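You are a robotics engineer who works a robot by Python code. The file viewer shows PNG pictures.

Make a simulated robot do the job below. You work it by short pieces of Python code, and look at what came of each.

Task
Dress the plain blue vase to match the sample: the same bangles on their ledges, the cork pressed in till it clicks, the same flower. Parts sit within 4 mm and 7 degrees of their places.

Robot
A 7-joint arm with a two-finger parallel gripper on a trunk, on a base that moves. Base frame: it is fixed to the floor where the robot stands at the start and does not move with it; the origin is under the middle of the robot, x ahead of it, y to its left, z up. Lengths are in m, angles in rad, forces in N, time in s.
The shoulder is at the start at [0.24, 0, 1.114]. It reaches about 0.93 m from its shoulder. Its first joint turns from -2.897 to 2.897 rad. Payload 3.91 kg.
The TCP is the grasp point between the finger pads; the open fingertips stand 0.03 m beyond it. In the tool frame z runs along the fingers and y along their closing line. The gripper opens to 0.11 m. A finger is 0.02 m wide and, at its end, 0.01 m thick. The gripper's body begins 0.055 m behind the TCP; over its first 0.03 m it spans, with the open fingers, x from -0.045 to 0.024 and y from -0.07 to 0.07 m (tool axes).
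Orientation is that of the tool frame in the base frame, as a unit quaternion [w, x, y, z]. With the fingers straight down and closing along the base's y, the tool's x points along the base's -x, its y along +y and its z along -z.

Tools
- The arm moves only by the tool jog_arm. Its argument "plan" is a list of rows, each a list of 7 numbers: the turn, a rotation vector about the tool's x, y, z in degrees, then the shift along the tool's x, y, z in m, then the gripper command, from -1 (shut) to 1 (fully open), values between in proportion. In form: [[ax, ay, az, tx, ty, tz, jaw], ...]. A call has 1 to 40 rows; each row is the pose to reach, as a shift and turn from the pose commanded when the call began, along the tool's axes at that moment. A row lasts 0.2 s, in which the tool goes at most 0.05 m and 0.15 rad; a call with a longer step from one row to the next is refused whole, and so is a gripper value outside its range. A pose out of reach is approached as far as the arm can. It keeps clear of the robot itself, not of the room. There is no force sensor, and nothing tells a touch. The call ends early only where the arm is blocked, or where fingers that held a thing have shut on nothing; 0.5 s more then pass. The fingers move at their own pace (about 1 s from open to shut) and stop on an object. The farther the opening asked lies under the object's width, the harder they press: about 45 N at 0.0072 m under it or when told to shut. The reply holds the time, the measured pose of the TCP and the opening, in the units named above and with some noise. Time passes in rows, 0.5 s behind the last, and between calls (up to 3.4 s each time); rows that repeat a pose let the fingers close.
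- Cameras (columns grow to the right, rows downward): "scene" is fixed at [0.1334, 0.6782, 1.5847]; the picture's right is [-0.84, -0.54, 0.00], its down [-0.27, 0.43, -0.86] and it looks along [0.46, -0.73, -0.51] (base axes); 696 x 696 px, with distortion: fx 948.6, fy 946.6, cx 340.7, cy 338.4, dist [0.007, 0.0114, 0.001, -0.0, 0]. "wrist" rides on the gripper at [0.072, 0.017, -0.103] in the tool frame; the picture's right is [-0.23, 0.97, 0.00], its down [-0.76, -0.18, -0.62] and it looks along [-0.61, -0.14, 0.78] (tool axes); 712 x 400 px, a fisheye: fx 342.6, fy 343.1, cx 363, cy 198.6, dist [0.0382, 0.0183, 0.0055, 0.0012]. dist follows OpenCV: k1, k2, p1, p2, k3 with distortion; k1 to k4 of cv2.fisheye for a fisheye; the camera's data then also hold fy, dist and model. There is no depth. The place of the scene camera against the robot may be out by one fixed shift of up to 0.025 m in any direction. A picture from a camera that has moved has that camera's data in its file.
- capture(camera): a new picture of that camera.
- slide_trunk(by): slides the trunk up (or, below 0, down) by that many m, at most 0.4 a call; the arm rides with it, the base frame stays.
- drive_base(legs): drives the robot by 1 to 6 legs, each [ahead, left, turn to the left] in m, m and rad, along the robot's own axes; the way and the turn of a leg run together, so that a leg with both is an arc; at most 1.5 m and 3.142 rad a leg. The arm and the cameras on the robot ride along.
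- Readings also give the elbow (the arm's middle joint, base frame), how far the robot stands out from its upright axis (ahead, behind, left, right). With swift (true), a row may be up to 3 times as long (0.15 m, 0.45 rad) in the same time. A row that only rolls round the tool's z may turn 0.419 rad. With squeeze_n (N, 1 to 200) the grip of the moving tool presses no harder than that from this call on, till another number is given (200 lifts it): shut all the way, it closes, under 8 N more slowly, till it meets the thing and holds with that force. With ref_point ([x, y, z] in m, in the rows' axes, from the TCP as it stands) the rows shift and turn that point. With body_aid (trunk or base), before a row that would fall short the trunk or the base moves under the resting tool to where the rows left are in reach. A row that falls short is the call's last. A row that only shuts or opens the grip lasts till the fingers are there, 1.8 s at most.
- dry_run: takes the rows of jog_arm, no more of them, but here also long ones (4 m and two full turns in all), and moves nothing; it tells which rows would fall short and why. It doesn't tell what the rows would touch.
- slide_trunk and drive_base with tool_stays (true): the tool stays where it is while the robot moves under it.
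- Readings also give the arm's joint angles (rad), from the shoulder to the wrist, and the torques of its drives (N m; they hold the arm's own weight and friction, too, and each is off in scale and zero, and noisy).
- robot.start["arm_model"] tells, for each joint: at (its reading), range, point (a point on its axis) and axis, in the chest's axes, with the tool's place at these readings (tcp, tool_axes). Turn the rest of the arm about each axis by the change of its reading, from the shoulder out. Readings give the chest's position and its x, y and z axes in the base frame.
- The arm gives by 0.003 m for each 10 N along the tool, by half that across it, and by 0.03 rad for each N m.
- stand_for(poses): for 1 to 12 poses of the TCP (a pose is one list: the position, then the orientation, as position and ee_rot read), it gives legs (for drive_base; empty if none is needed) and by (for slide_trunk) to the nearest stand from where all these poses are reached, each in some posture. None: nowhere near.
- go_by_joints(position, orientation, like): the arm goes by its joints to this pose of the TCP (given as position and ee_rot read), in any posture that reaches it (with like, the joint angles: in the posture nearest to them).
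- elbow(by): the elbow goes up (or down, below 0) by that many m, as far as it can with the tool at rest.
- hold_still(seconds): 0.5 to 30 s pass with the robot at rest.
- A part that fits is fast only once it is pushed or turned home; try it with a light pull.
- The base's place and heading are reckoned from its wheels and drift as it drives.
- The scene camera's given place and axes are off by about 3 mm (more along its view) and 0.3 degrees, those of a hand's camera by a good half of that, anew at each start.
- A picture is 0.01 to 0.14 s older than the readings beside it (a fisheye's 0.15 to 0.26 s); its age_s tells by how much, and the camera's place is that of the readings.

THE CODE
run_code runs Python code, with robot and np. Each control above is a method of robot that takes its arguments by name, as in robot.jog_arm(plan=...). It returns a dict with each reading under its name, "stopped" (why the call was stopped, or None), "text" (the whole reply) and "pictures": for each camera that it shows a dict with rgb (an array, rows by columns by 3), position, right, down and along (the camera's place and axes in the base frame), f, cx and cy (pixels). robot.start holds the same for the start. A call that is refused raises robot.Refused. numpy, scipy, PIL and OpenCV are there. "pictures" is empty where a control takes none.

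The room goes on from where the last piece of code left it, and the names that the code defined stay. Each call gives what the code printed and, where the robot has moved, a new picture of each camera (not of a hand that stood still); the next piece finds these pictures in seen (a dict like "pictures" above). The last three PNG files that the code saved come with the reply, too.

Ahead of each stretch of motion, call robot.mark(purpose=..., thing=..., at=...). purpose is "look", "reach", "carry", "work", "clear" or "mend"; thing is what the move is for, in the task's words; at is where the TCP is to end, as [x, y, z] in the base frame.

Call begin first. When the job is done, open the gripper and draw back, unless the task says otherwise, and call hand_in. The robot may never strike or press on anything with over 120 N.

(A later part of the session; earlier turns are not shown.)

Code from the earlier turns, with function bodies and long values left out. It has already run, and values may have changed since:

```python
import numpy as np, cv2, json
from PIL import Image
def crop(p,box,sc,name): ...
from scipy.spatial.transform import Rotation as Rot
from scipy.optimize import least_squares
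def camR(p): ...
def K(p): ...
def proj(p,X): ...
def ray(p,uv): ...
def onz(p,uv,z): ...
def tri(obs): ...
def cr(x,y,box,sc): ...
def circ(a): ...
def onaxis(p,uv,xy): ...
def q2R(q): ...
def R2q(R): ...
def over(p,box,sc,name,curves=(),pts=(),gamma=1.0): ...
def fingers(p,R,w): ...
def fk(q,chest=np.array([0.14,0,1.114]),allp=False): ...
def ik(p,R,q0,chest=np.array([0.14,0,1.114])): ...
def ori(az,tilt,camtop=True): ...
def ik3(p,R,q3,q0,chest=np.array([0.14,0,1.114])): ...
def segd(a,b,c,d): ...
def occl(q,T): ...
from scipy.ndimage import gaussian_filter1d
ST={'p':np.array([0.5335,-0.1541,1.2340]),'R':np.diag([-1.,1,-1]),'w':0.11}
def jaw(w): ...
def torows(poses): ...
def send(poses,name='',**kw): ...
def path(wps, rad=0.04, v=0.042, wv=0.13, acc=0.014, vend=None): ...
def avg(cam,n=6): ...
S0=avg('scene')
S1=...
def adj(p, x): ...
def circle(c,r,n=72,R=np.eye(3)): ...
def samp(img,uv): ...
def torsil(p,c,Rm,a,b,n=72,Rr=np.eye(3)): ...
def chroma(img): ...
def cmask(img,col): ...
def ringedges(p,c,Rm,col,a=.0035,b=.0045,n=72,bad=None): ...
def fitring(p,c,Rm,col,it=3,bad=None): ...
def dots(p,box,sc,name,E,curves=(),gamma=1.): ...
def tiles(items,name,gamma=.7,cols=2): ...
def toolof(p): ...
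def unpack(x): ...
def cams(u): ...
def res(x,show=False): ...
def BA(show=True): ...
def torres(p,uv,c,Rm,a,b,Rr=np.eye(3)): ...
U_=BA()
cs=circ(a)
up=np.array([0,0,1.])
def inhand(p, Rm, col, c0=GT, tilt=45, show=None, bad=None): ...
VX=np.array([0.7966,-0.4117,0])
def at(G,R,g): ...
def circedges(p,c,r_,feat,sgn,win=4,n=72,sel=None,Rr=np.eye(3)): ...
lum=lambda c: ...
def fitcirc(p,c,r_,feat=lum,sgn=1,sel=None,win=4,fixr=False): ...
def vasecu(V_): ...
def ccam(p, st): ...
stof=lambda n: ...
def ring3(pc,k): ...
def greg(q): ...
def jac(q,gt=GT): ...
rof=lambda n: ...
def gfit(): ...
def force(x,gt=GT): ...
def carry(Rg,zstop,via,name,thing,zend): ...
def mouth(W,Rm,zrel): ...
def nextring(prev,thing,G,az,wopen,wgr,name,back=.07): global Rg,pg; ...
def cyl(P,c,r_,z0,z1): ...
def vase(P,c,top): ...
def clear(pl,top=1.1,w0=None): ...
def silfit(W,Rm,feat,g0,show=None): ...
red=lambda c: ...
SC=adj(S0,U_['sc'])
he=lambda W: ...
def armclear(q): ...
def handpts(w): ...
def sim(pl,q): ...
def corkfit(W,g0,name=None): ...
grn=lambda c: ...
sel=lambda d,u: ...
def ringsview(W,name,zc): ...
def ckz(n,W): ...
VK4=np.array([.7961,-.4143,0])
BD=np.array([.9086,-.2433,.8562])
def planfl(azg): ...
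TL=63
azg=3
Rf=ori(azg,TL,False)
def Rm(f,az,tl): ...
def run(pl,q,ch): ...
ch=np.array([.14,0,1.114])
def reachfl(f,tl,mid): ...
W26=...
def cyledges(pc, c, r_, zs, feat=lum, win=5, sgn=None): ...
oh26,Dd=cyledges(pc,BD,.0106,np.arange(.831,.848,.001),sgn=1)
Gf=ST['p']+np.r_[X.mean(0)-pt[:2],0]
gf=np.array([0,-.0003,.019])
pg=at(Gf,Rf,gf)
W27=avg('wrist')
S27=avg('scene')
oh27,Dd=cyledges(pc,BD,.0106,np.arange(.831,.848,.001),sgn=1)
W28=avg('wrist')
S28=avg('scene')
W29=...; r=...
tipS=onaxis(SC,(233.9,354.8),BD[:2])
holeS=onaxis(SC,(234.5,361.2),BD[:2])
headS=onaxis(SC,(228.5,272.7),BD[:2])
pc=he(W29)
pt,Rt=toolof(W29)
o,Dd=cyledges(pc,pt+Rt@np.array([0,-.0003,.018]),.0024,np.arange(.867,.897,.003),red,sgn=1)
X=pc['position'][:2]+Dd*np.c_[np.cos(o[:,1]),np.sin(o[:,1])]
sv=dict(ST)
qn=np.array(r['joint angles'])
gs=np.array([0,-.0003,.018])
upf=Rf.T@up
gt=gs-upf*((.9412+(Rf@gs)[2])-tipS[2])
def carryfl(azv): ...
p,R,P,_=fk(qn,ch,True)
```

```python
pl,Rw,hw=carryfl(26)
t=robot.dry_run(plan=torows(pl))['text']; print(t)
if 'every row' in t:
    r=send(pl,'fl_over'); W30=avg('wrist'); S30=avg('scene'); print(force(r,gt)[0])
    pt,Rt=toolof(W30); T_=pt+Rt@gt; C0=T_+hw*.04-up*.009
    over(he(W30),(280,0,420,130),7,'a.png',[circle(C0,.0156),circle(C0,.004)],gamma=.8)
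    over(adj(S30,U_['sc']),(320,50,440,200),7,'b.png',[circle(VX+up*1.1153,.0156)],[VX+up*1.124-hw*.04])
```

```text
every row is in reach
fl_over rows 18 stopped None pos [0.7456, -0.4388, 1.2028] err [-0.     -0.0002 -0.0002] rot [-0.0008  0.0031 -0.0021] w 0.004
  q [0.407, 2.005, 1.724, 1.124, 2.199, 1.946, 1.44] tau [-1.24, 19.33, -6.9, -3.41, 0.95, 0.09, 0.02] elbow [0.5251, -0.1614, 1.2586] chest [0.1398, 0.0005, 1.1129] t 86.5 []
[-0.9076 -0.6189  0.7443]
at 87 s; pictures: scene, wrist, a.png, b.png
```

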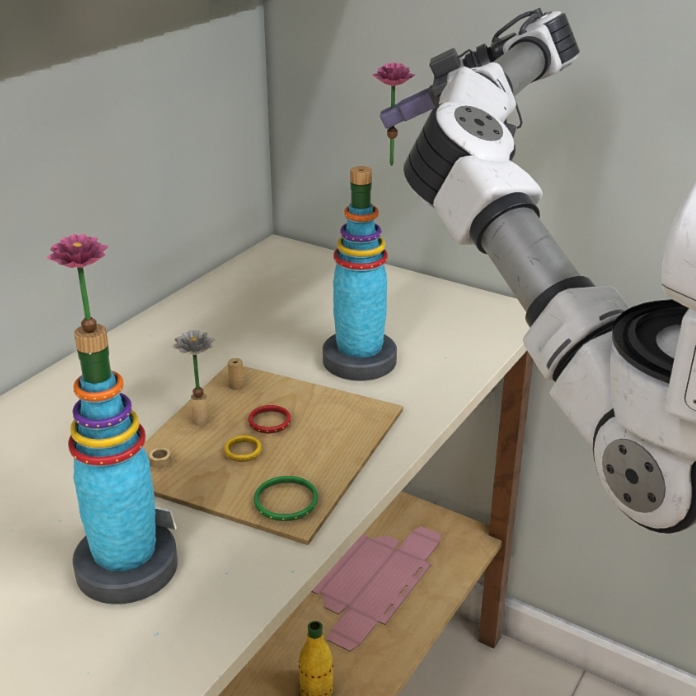

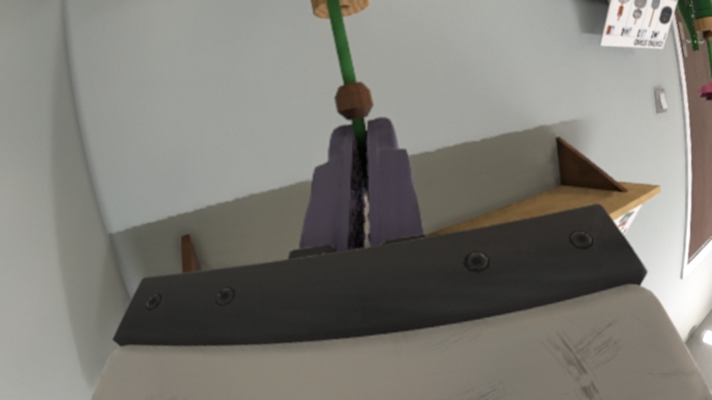

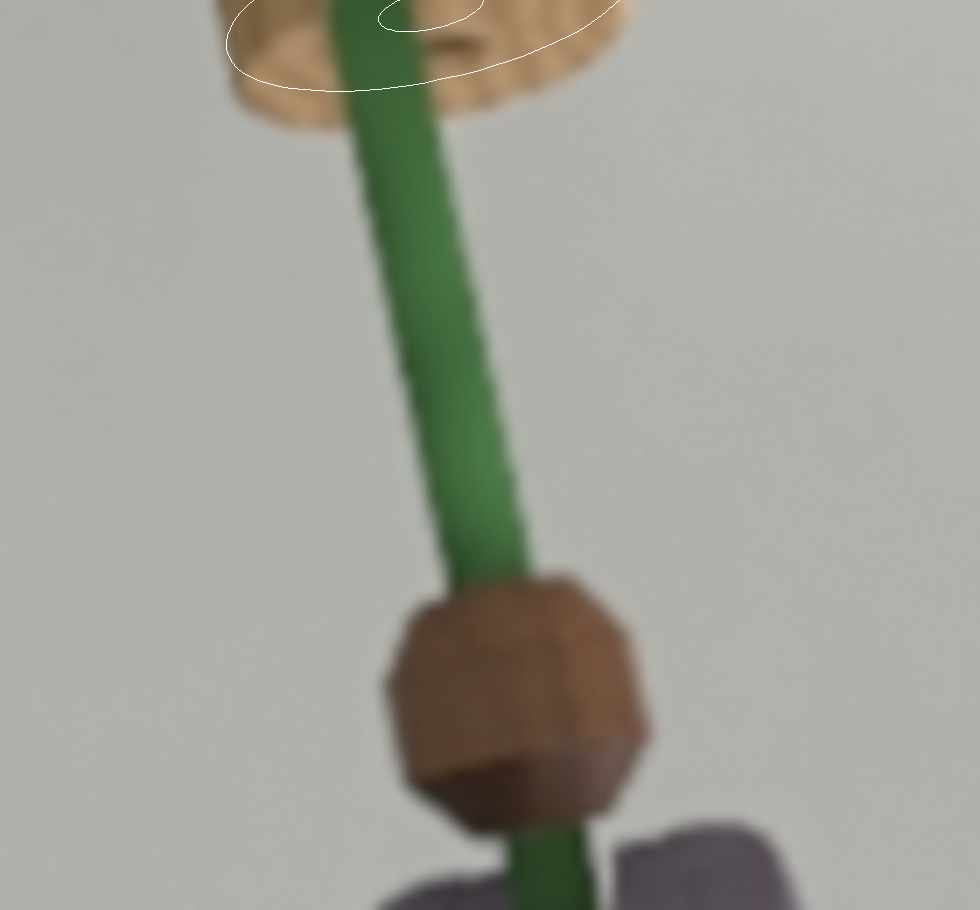

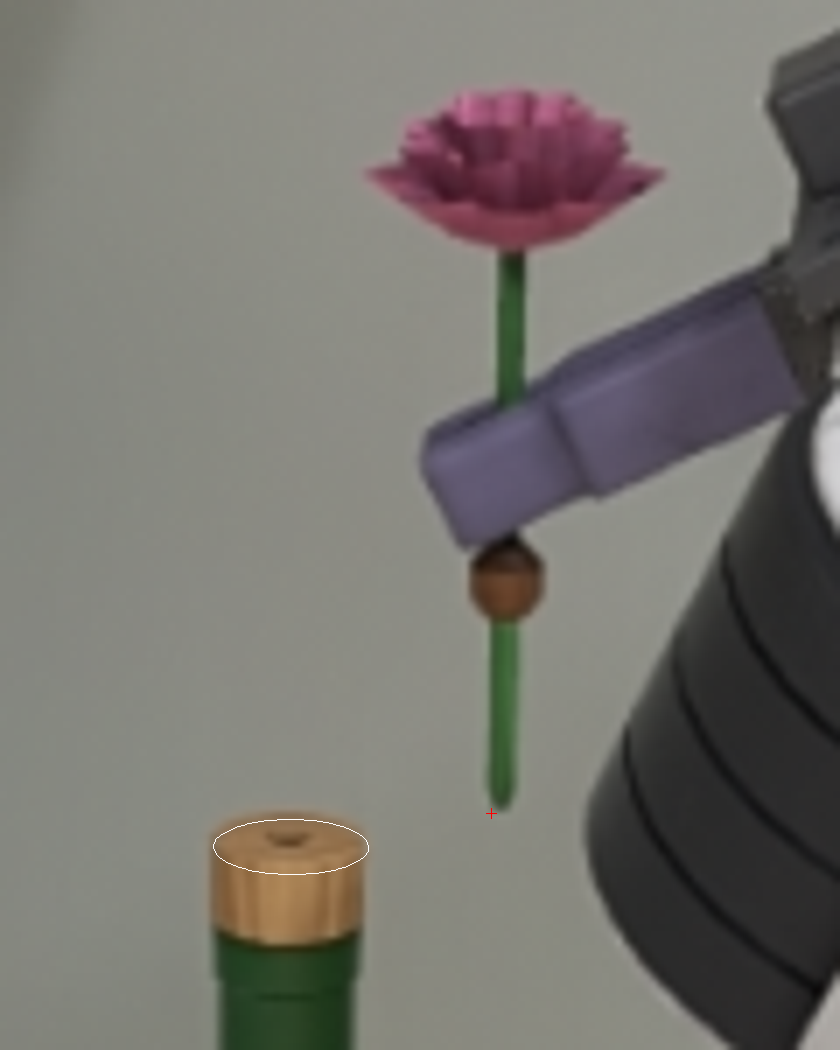

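```python
S30=avg('scene',12); sc=adj(S30,U_['sc']); sc1=adj(S1,U_['sc'])
def profile(p,c,r_,zs):
    d=p['position'][:2]-c[:2]; a0=np.arctan2(d[1],d[0]); o=[]
    for da in (-.6,-.5,-.4,-.3,.3,.4,.5,.6):
        X=np.c_[np.full(len(zs),c[0]+r_*np.cos(a0+da)),np.full(len(zs),c[1]+r_*np.sin(a0+da)),zs]; o.append(samp(p['rgb'],proj(p,X)))
    return np.mean(o,0)
zs=np.arange(1.08,1.135,.0001)
for nm,p,c in (('sample',sc,np.array([.7860,.1190])),('ours',sc,np.array([.7970,-.4117])),('bare',sc1,np.array([.7970,-.4117]))):
    a=profile(p,c,.0147,zs); b=profile(p,c,.0156,zs); m=(zs>1.084)&(zs<1.094); lip=zs[m][a[m,1].argmin()]
    gr=np.gradient(gaussian_filter1d(b[:,0],5)); m=(zs>1.095)&(zs<1.106); bot=zs[m][gr[m].argmax()]
    bb=profile(p,c,-.0156,zs); gr=np.gradient(gaussian_filter1d(bb[:,2],5)); m=(zs>1.111)&(zs<1.123); top=zs[m][gr[m].argmax()]
    gr=np.gradient(gaussian_filter1d(b[:,0],5)); top2=zs[m][np.abs(gr[m]).argmax()]
    bb=profile(p,c,-.0143,zs); gr=np.gradient(gaussian_filter1d(bb[:,0],5)); m=(zs>1.095)&(zs<1.106); rim=zs[m][gr[m].argmax()]
    print(nm,'lip foot',round(lip,4),'cork foot',round(bot,4),'diff',round(bot-lip,4),'top',round(top,4),round(top2,4),'far rim',round(rim,4))
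oc,Dc=cyledges(sc,VX,.0156,np.arange(1.103,1.114,.001),lambda c:c[...,2],win=3,sgn=1)
Tg=VX-hw*.0425
ot,Dt=cyledges(sc,Tg,.0025,np.arange(1.130,1.160,.002),lambda c:c[...,2],win=2,sgn=1)
k=np.polyfit(ot[:,0],ot[:,1],1); at_=np.polyval(k,1.126); ac=np.median(oc[:,1]); print('lean',k[0]*Dt)
ot2,_=cyledges(sc,Tg,.0025,np.arange(1.208,1.228,.002),lambda c:c[...,2],win=2,sgn=1); print('lean2',(ot2[:,1].mean()-ot[:,1].mean())*Dt/(ot2[:,0].mean()-ot[:,0].mean()))
nw=np.array([-hw[1],hw[0],0])
def along(a):
    d=np.array([np.cos(a),np.sin(a),0]); t=((VX-sc['position'])@nw)/(d@nw); return (sc['position']+t*d-VX)@hw
dh=along(ac)-along(at_); print('dh',dh,along(ac)-along(ot[:,1].mean()))
pc=he(W30); pt,Rt=toolof(W30); T_=pt+Rt@gt
for dz in (-.007,-.008,-.009):
    co=fitcirc(pc,T_+hw*dh+up*dz,.0156,lambda c:c[...,2],1,win=4,sel=lambda d,u:u[1]>3 and not 327<u[0]<345 and d@hw>-.003); d=co[0]-T_; print(dz,d@hw,d@nw,co[1:3])
```

```text
sample lip foot 1.0881 cork foot 1.1 diff 0.0119 top 1.1213 1.1174 far rim 1.0994
ours lip foot 1.0886 cork foot 1.1007 diff 0.0121 top 1.1167 1.1187 far rim 1.1058
bare lip foot 1.0886 cork foot 1.1003 diff 0.0117 top 1.1135 1.1111 far rim 1.0997
lean 0.003688577617832811
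lean2 0.004751016099401897
dh 0.042669921863743306 0.04259969904689813
-0.007 0.04444614968875459 -0.0011785169348742881 (np.float64(0.01512832648172326), np.float64(0.0001479121054390426))
-0.008 0.04707066895023887 -0.0014228152672267286 (np.float64(0.015347470153182462), np.float64(0.0001485825242342812))
-0.009 0.04971633421282995 -0.0016702988818289534 (np.float64(0.015566087240203698), np.float64(0.0001495479338820755))
at 87 s; pictures: none, as the robot has not moved
```

```python
p1=ST['p']+hw*.0425-nw*.001-up*.004
r=send(path([(p1-hw*.004+up*.004,Rw,0.,.012),(p1,Rw,0.,.006)],rad=.002,acc=.006),'fl_align'); W31=avg('wrist'); S31=avg('scene'); print(force(r,gt)[0])
sc=adj(S31,U_['sc'])
oc,Dc=cyledges(sc,VX,.0156,np.arange(1.103,1.114,.001),lambda c:c[...,2],win=3,sgn=1); ot,Dt=cyledges(sc,VX,.0025,np.arange(1.128,1.156,.002),lambda c:c[...,2],win=2.5,sgn=1)
dh=along(np.median(oc[:,1]))-along(np.median(ot[:,1])); print('dh',dh)
pc=he(W31); pt,Rt=toolof(W31); T_=pt+Rt@gt; C0=T_+hw*dh-up*.0025
over(pc,(270,0,410,60),7,'a.png',[circle(C0,.0156)],gamma=.8); over(sc,(335,120,390,195),12,'b.png')
```

```text
fl_align rows 6 stopped None pos [0.7827, -0.4207, 1.1991] err [-0.0015  0.0002  0.0001] rot [-0.0008  0.0031 -0.0021] w 0.004
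  q [0.365, 1.995, 1.74, 1.082, 2.211, 1.869, 1.482] tau [-0.16, 19.77, -6.48, -3.16, 1.01, 0.04, 0.04] elbow [0.5375, -0.1521, 1.2562] chest [0.1398, 0.0006, 1.1129] t 88.1 []
[-0.1616  0.2     0.7749]
dh 0.0003232678279933772
at 88 s; pictures: scene, wrist, a.png, b.png
```

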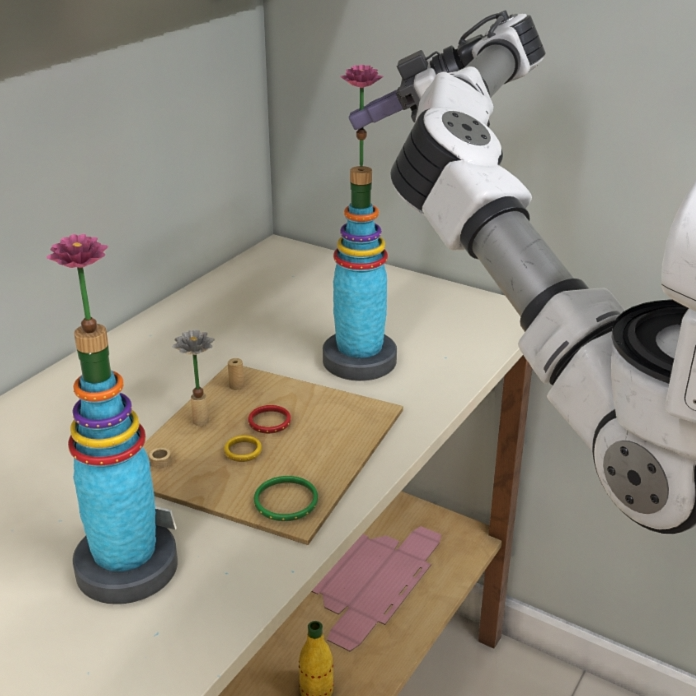

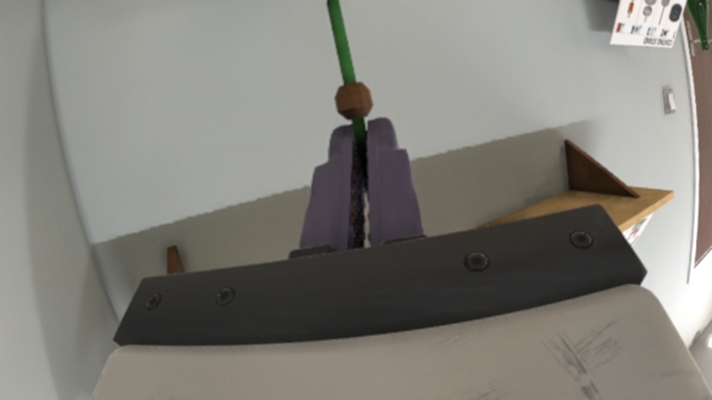

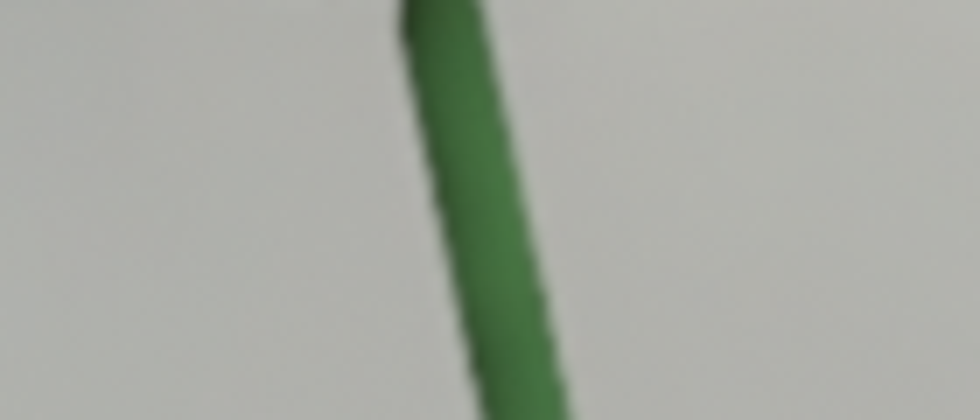

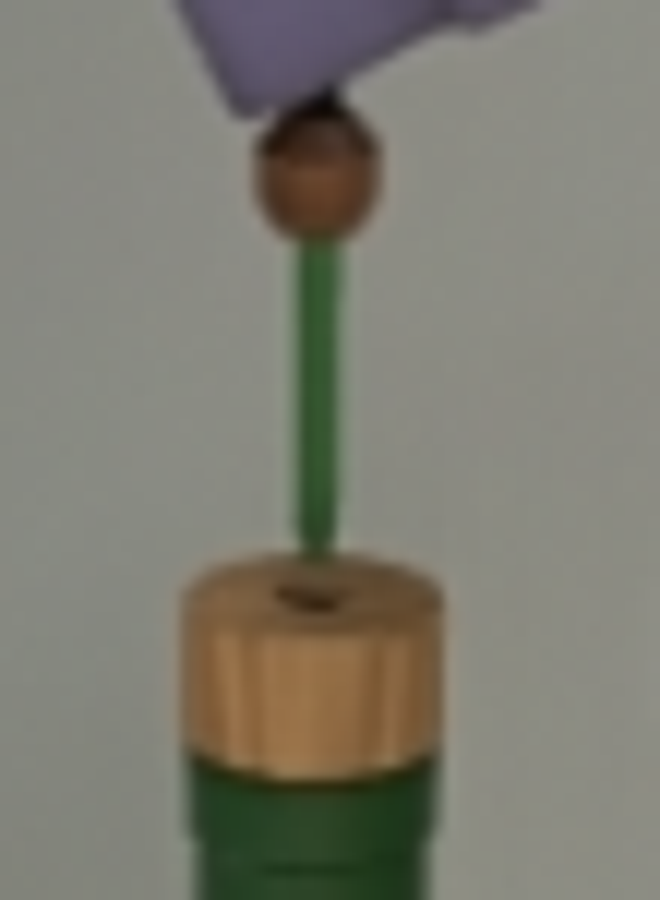

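```python
p2=p1+hw*.0003-up*.013
r=send(path([(p2,Rw,0.,.005)],acc=.004),'fl_in'); W32=avg('wrist'); S32=avg('scene'); print(force(r,gt)[0])
def flcheck(W,S,dz,zlo,zhi):
    sc=adj(S,U_['sc'])
    oc,Dc=cyledges(sc,VX,.0156,np.arange(1.103,1.114,.001),lambda c:c[...,2],win=3,sgn=1); ot,Dt=cyledges(sc,VX,.0025,np.arange(zlo,zhi,.002),lambda c:c[...,2],win=2.5,sgn=1)
    dh=along(np.median(oc[:,1]))-along(np.median(ot[:,1])); print('dh',dh)
    pc=he(W); pt,Rt=toolof(W); T_=pt+Rt@gt; C0=T_+hw*dh+up*dz
    co=fitcirc(pc,C0,.0156,lambda c:c[...,2],1,win=5,sel=lambda d,u:u[1]>3 and abs(d@nw)>.006 and d@hw>-.003); d=co[0]-T_; print(d@hw,d@nw,co[1:3])
    over(pc,(270,0,410,130),7,'a.png',[circle(C0,.0156)],gamma=.8); over(sc,(335,120,390,195),12,'b.png')
flcheck(W32,S32,.0095,1.126,1.144)
```

```text
fl_in rows 4 stopped None pos [0.7863, -0.4216, 1.1871] err [ 0.0018 -0.0009  0.0011] rot [-0.0008  0.0031 -0.0021] w 0.004
  q [0.358, 1.981, 1.747, 1.103, 2.215, 1.868, 1.457] tau [-0.46, 19.6, -6.92, -2.87, 1.02, 0.19, -0.02] elbow [0.539, -0.1499, 1.2512] chest [0.1398, 0.0006, 1.1129] t 89.4 []
[ 0.2904 -0.2524  0.9226]
dh 4.395465851645872e-05
0.0028096706608029356 0.000277812582238507 (np.float64(0.01531206538645236), np.float64(0.00010947645437680239))
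at 89 s; pictures: scene, wrist, a.png, b.png
```

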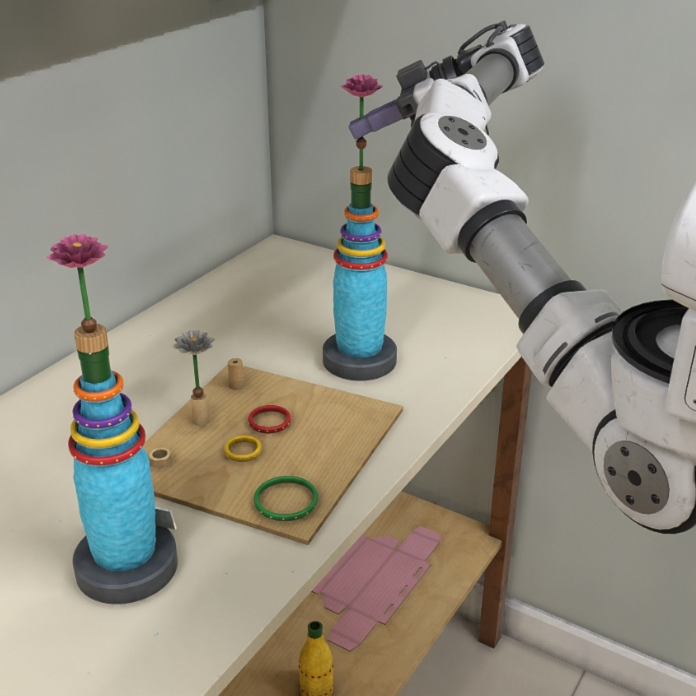

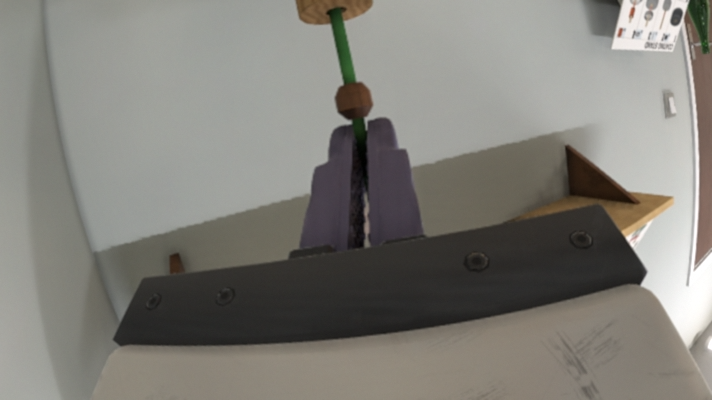

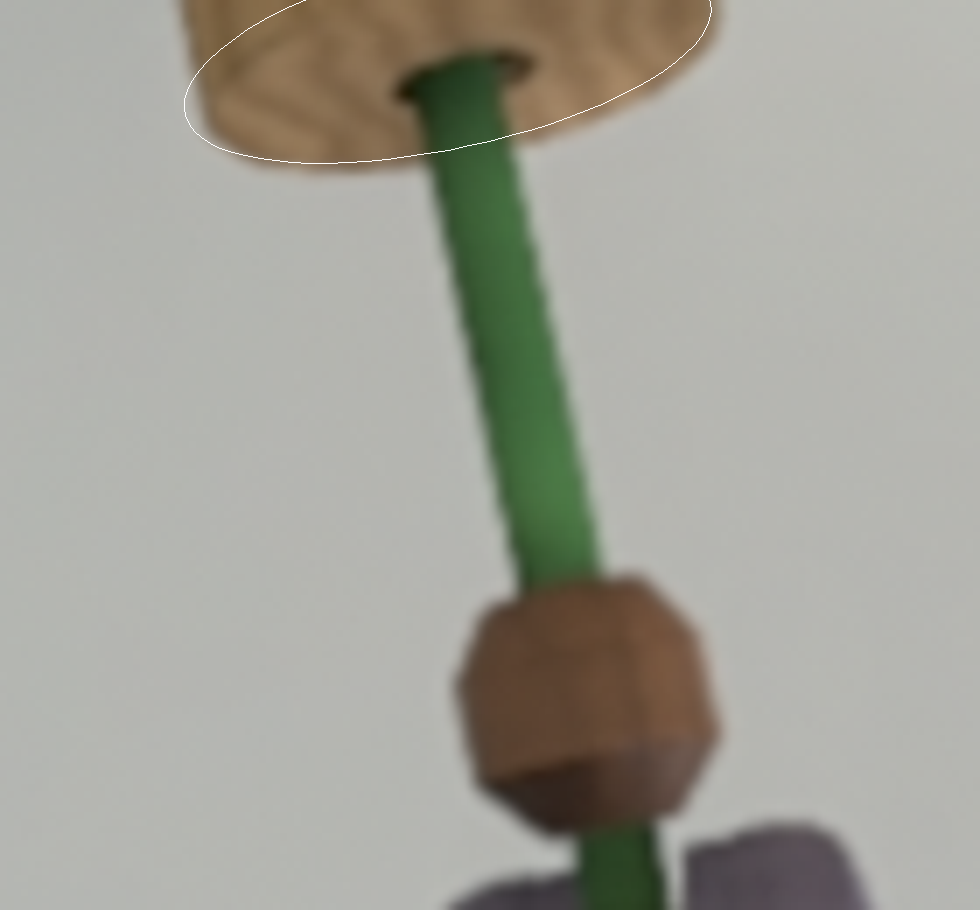

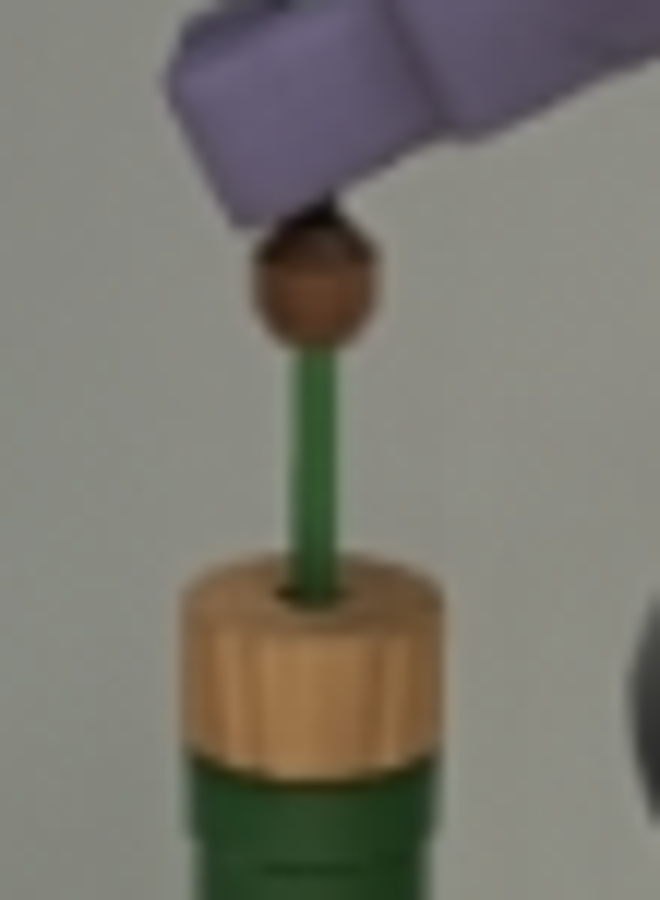

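```python
sc=adj(S32,U_['sc']); E_=(335,120)
gap=onaxis(sc,cr(315,288,E_,12),VX[:2])[2]-onaxis(sc,cr(313,592,E_,12),VX[:2])[2]; print(gap,'sample bead',onaxis(sc,cr(728-525,104,(60,310),7),cs[:2]))
p3=p2-up*(gap-.0063)+nw*.0002
r=send(path([(p3,Rw,0.,.008)],acc=.004),'fl_down'); W33=avg('wrist'); S33=avg('scene'); print(force(r,gt)[0])
tiles([(W28,(300,30,410,140),5),(W33,(300,30,410,140),5)],'a.png'); over(adj(S33,U_['sc']),(335,120,390,195),12,'b.png')
```

```text
0.036888628800105794 sample bead [0.7864 0.119  1.1231]
fl_down rows 6 stopped None pos [0.7841, -0.4211, 1.1553] err [-0.0003 -0.0005 -0.0001] rot [-0.0008  0.0031 -0.0021] w 0.004
  q [0.346, 1.946, 1.765, 1.148, 2.222, 1.862, 1.403] tau [-0.64, 19.5, -7.29, -2.61, 0.98, 0.12, -0.03] elbow [0.5448, -0.1484, 1.238] chest [0.1398, 0.0006, 1.1129] t 90.9 []
[ 0.2208 -0.2273  1.1104]
at 91 s; pictures: scene, wrist, a.png, b.png
```

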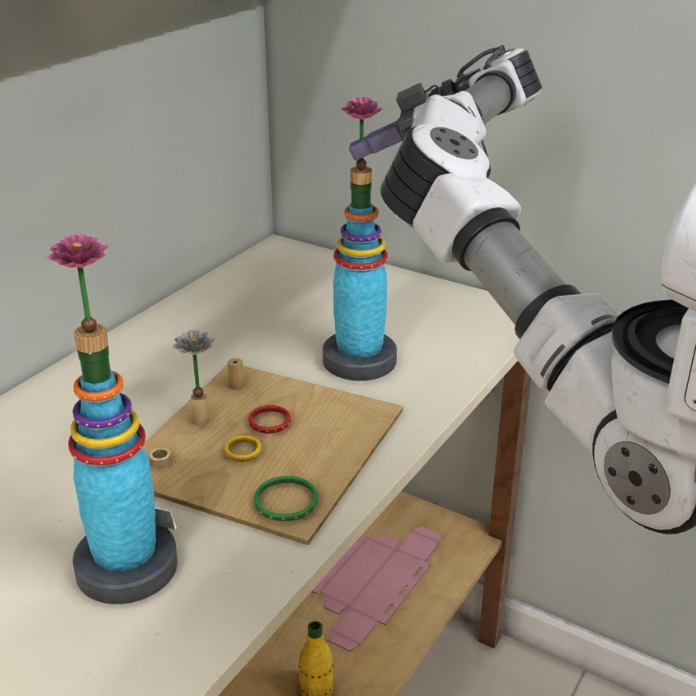

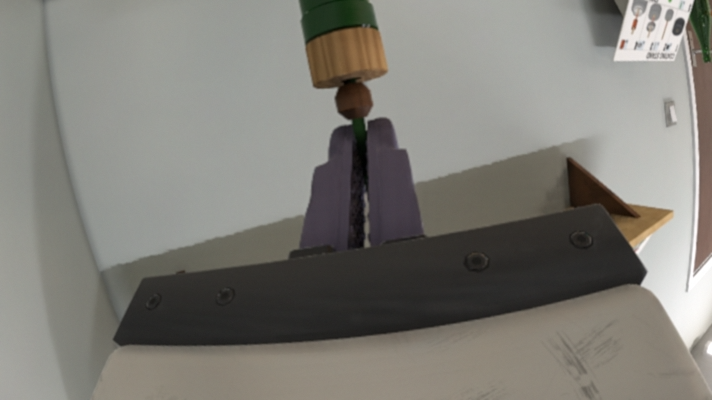

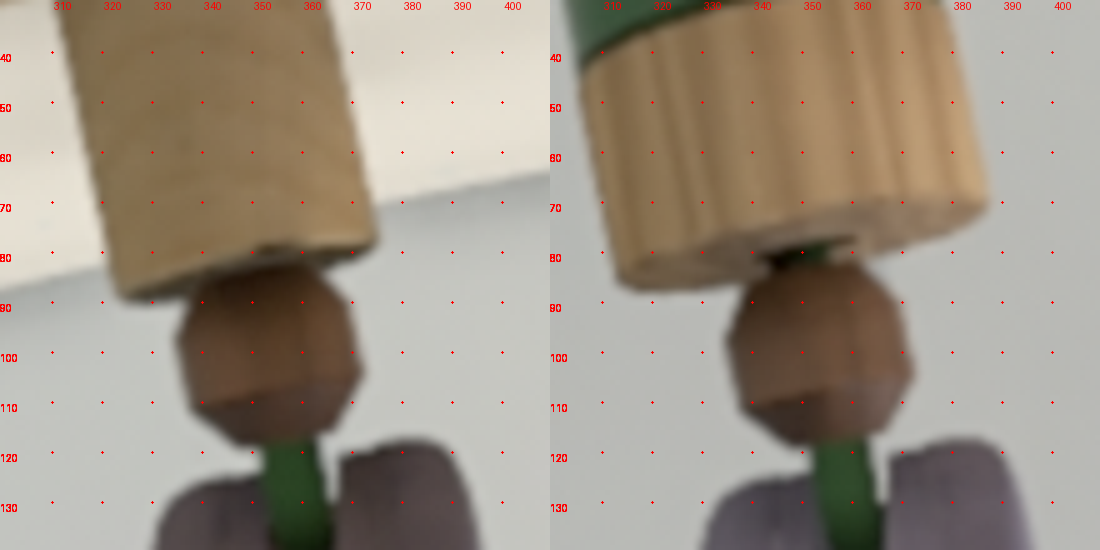

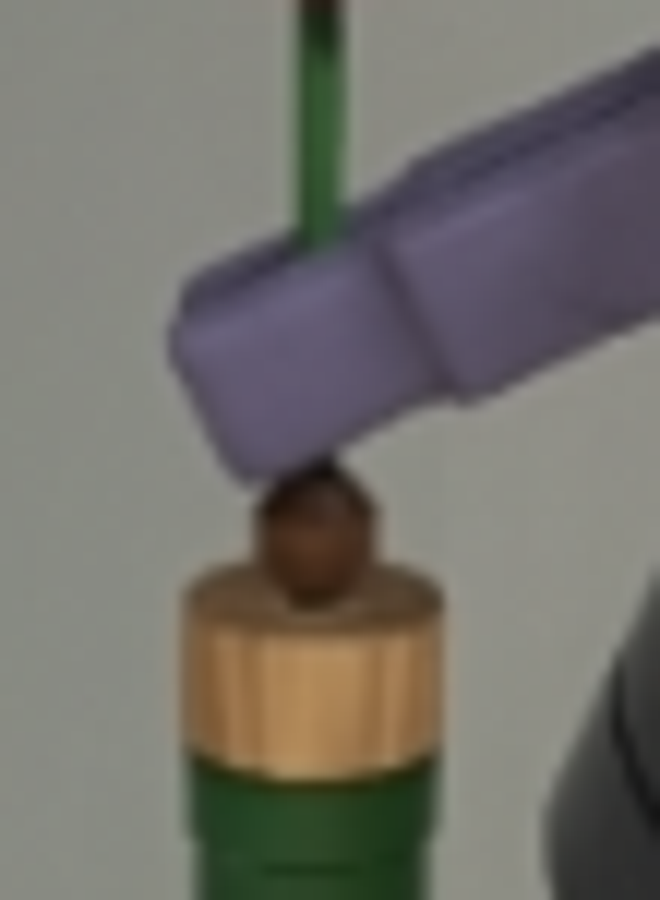

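```python
p4=p3-up*.0018
robot.mark(purpose='clear',thing='pink flower',at=[float(x) for x in p4-hw*.04+np.array([-.08,0,0])])
r=send([(p4,Rw,0.),(p4,Rw,.03)],'open_fl')
pl=path([(p4-hw*.04,Rw,.04,.018),(p4-hw*.04+np.array([-.08,0,0]),ori(10,TL,False),.11)],rad=.018,acc=.009)
t=robot.dry_run(plan=torows(pl))['text']; print(t)
if 'every row' in t and r['grip_width']>.024:
    r=send(pl,'retreat'); W34=avg('wrist'); S34=avg('scene',10)
    tiles([(S34,(315,85,410,285),5),(S34,(40,225,160,475),4)],'a.png',gamma=1)
    sc=adj(S34,U_['sc'])
    for nm,c in (('sample',np.array([.7857,.1193,0])),('ours',VX)):
        for k,z,Rm_ in (('red',.981,.037),('yel',1.001,.032),('pur',1.0215,.027),('ora',1.051,.022)):
            e=ringedges(sc,c+up*z,Rm_,k,a=.003,n=144)
            if len(e)<12: print(nm,k,'few'); continue
            f=lambda x:torres(sc,e,c+up*x[0]+sc['right']*x[1],Rm_,.003,.0042,Rot.from_rotvec([x[2],x[3],0]).as_matrix())
            x=least_squares(f,[z,0,0,0],loss='soft_l1',f_scale=.3,x_scale=[.001,.001,.02,.02]).x; print(nm,k,x[:2].round(4),np.degrees(x[2:]).round(1),len(e))
    d=np.abs(S34['rgb']-S1['rgb']).max(2); Image.fromarray(np.clip(d*3,0,255).astype(np.uint8)).save('b.png')
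```

```text
open_fl rows 2 stopped None pos [0.7839, -0.4202, 1.1531] err [-0.0005  0.0004 -0.0005] rot [-0.0008  0.0031 -0.0021] w 0.0304
  q [0.344, 1.944, 1.766, 1.152, 2.222, 1.862, 1.4] tau [-0.31, 19.74, -7.2, -3.51, 0.87, 0.24, 0.1] elbow [0.5455, -0.1448, 1.237] chest [0.1398, 0.0006, 1.1129] t 91.8 []
every row is in reach
retreat rows 9 stopped None pos [0.6689, -0.439, 1.1541] err [ 0.0004 -0.0009  0.0005] rot [0.0028 0.0007 0.0011] w 0.1099
  q [0.248, 2.004, 1.644, 1.616, 2.169, 1.913, 1.286] tau [-0.75, 16.43, -8.89, -3.37, 0.78, 0.41, -0.03] elbow [0.5493, -0.1139, 1.263] chest [0.1397, -0.0008, 1.1145] t 94.0 []
sample red [ 0.9835 -0.0001] [-0.8 -1. ] 158
sample yel [ 1.002  -0.0001] [-0.7 -0.8] 160
sample pur [ 1.024  -0.0001] [-2. -3.] 148
sample ora [ 1.053  -0.0001] [-0.9 -1.5] 178
ours red [ 0.9852 -0.0003] [-2.4 -1.1] 150
ours yel [1.0035 0.0003] [-2.  -1.5] 132
ours pur [1.0231 0.0011] [0.3 1.2] 110
ours ora [1.0533 0.    ] [-0.6 -1.6] 184
at 94 s; pictures: scene, wrist, a.png, b.png
```

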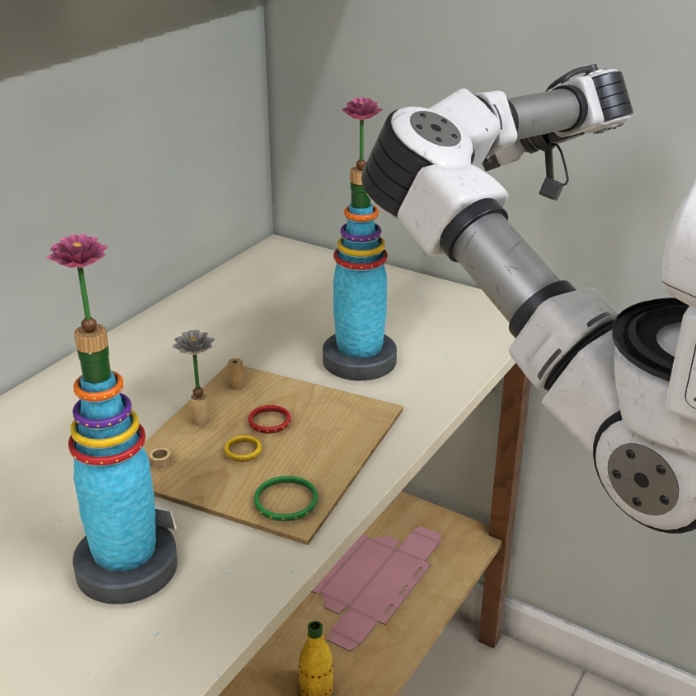

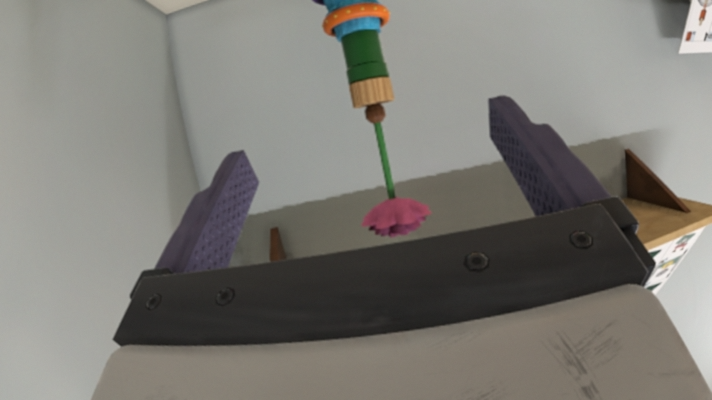

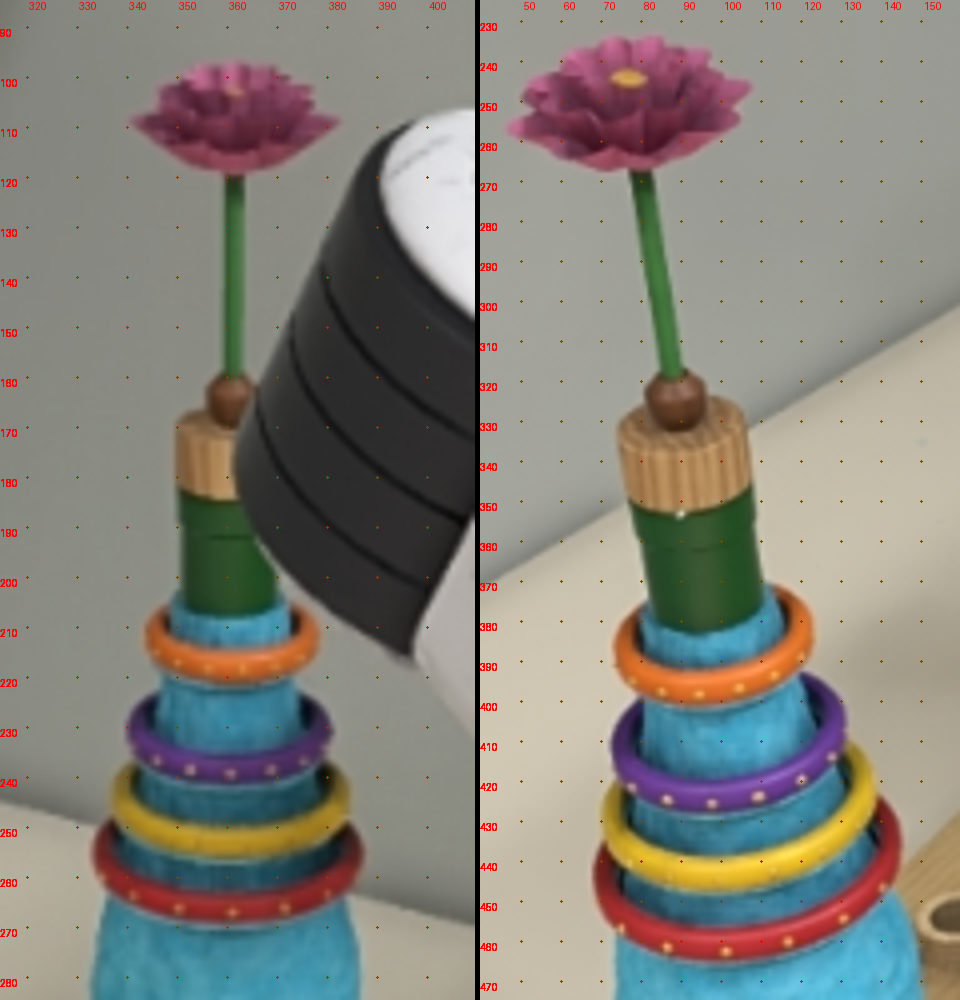

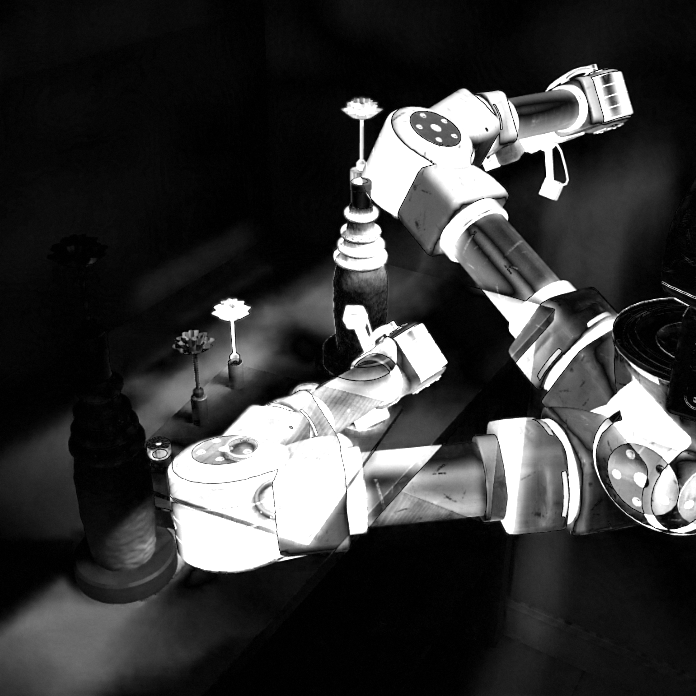

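Request:
hand_in()

```text
Handed in.
```

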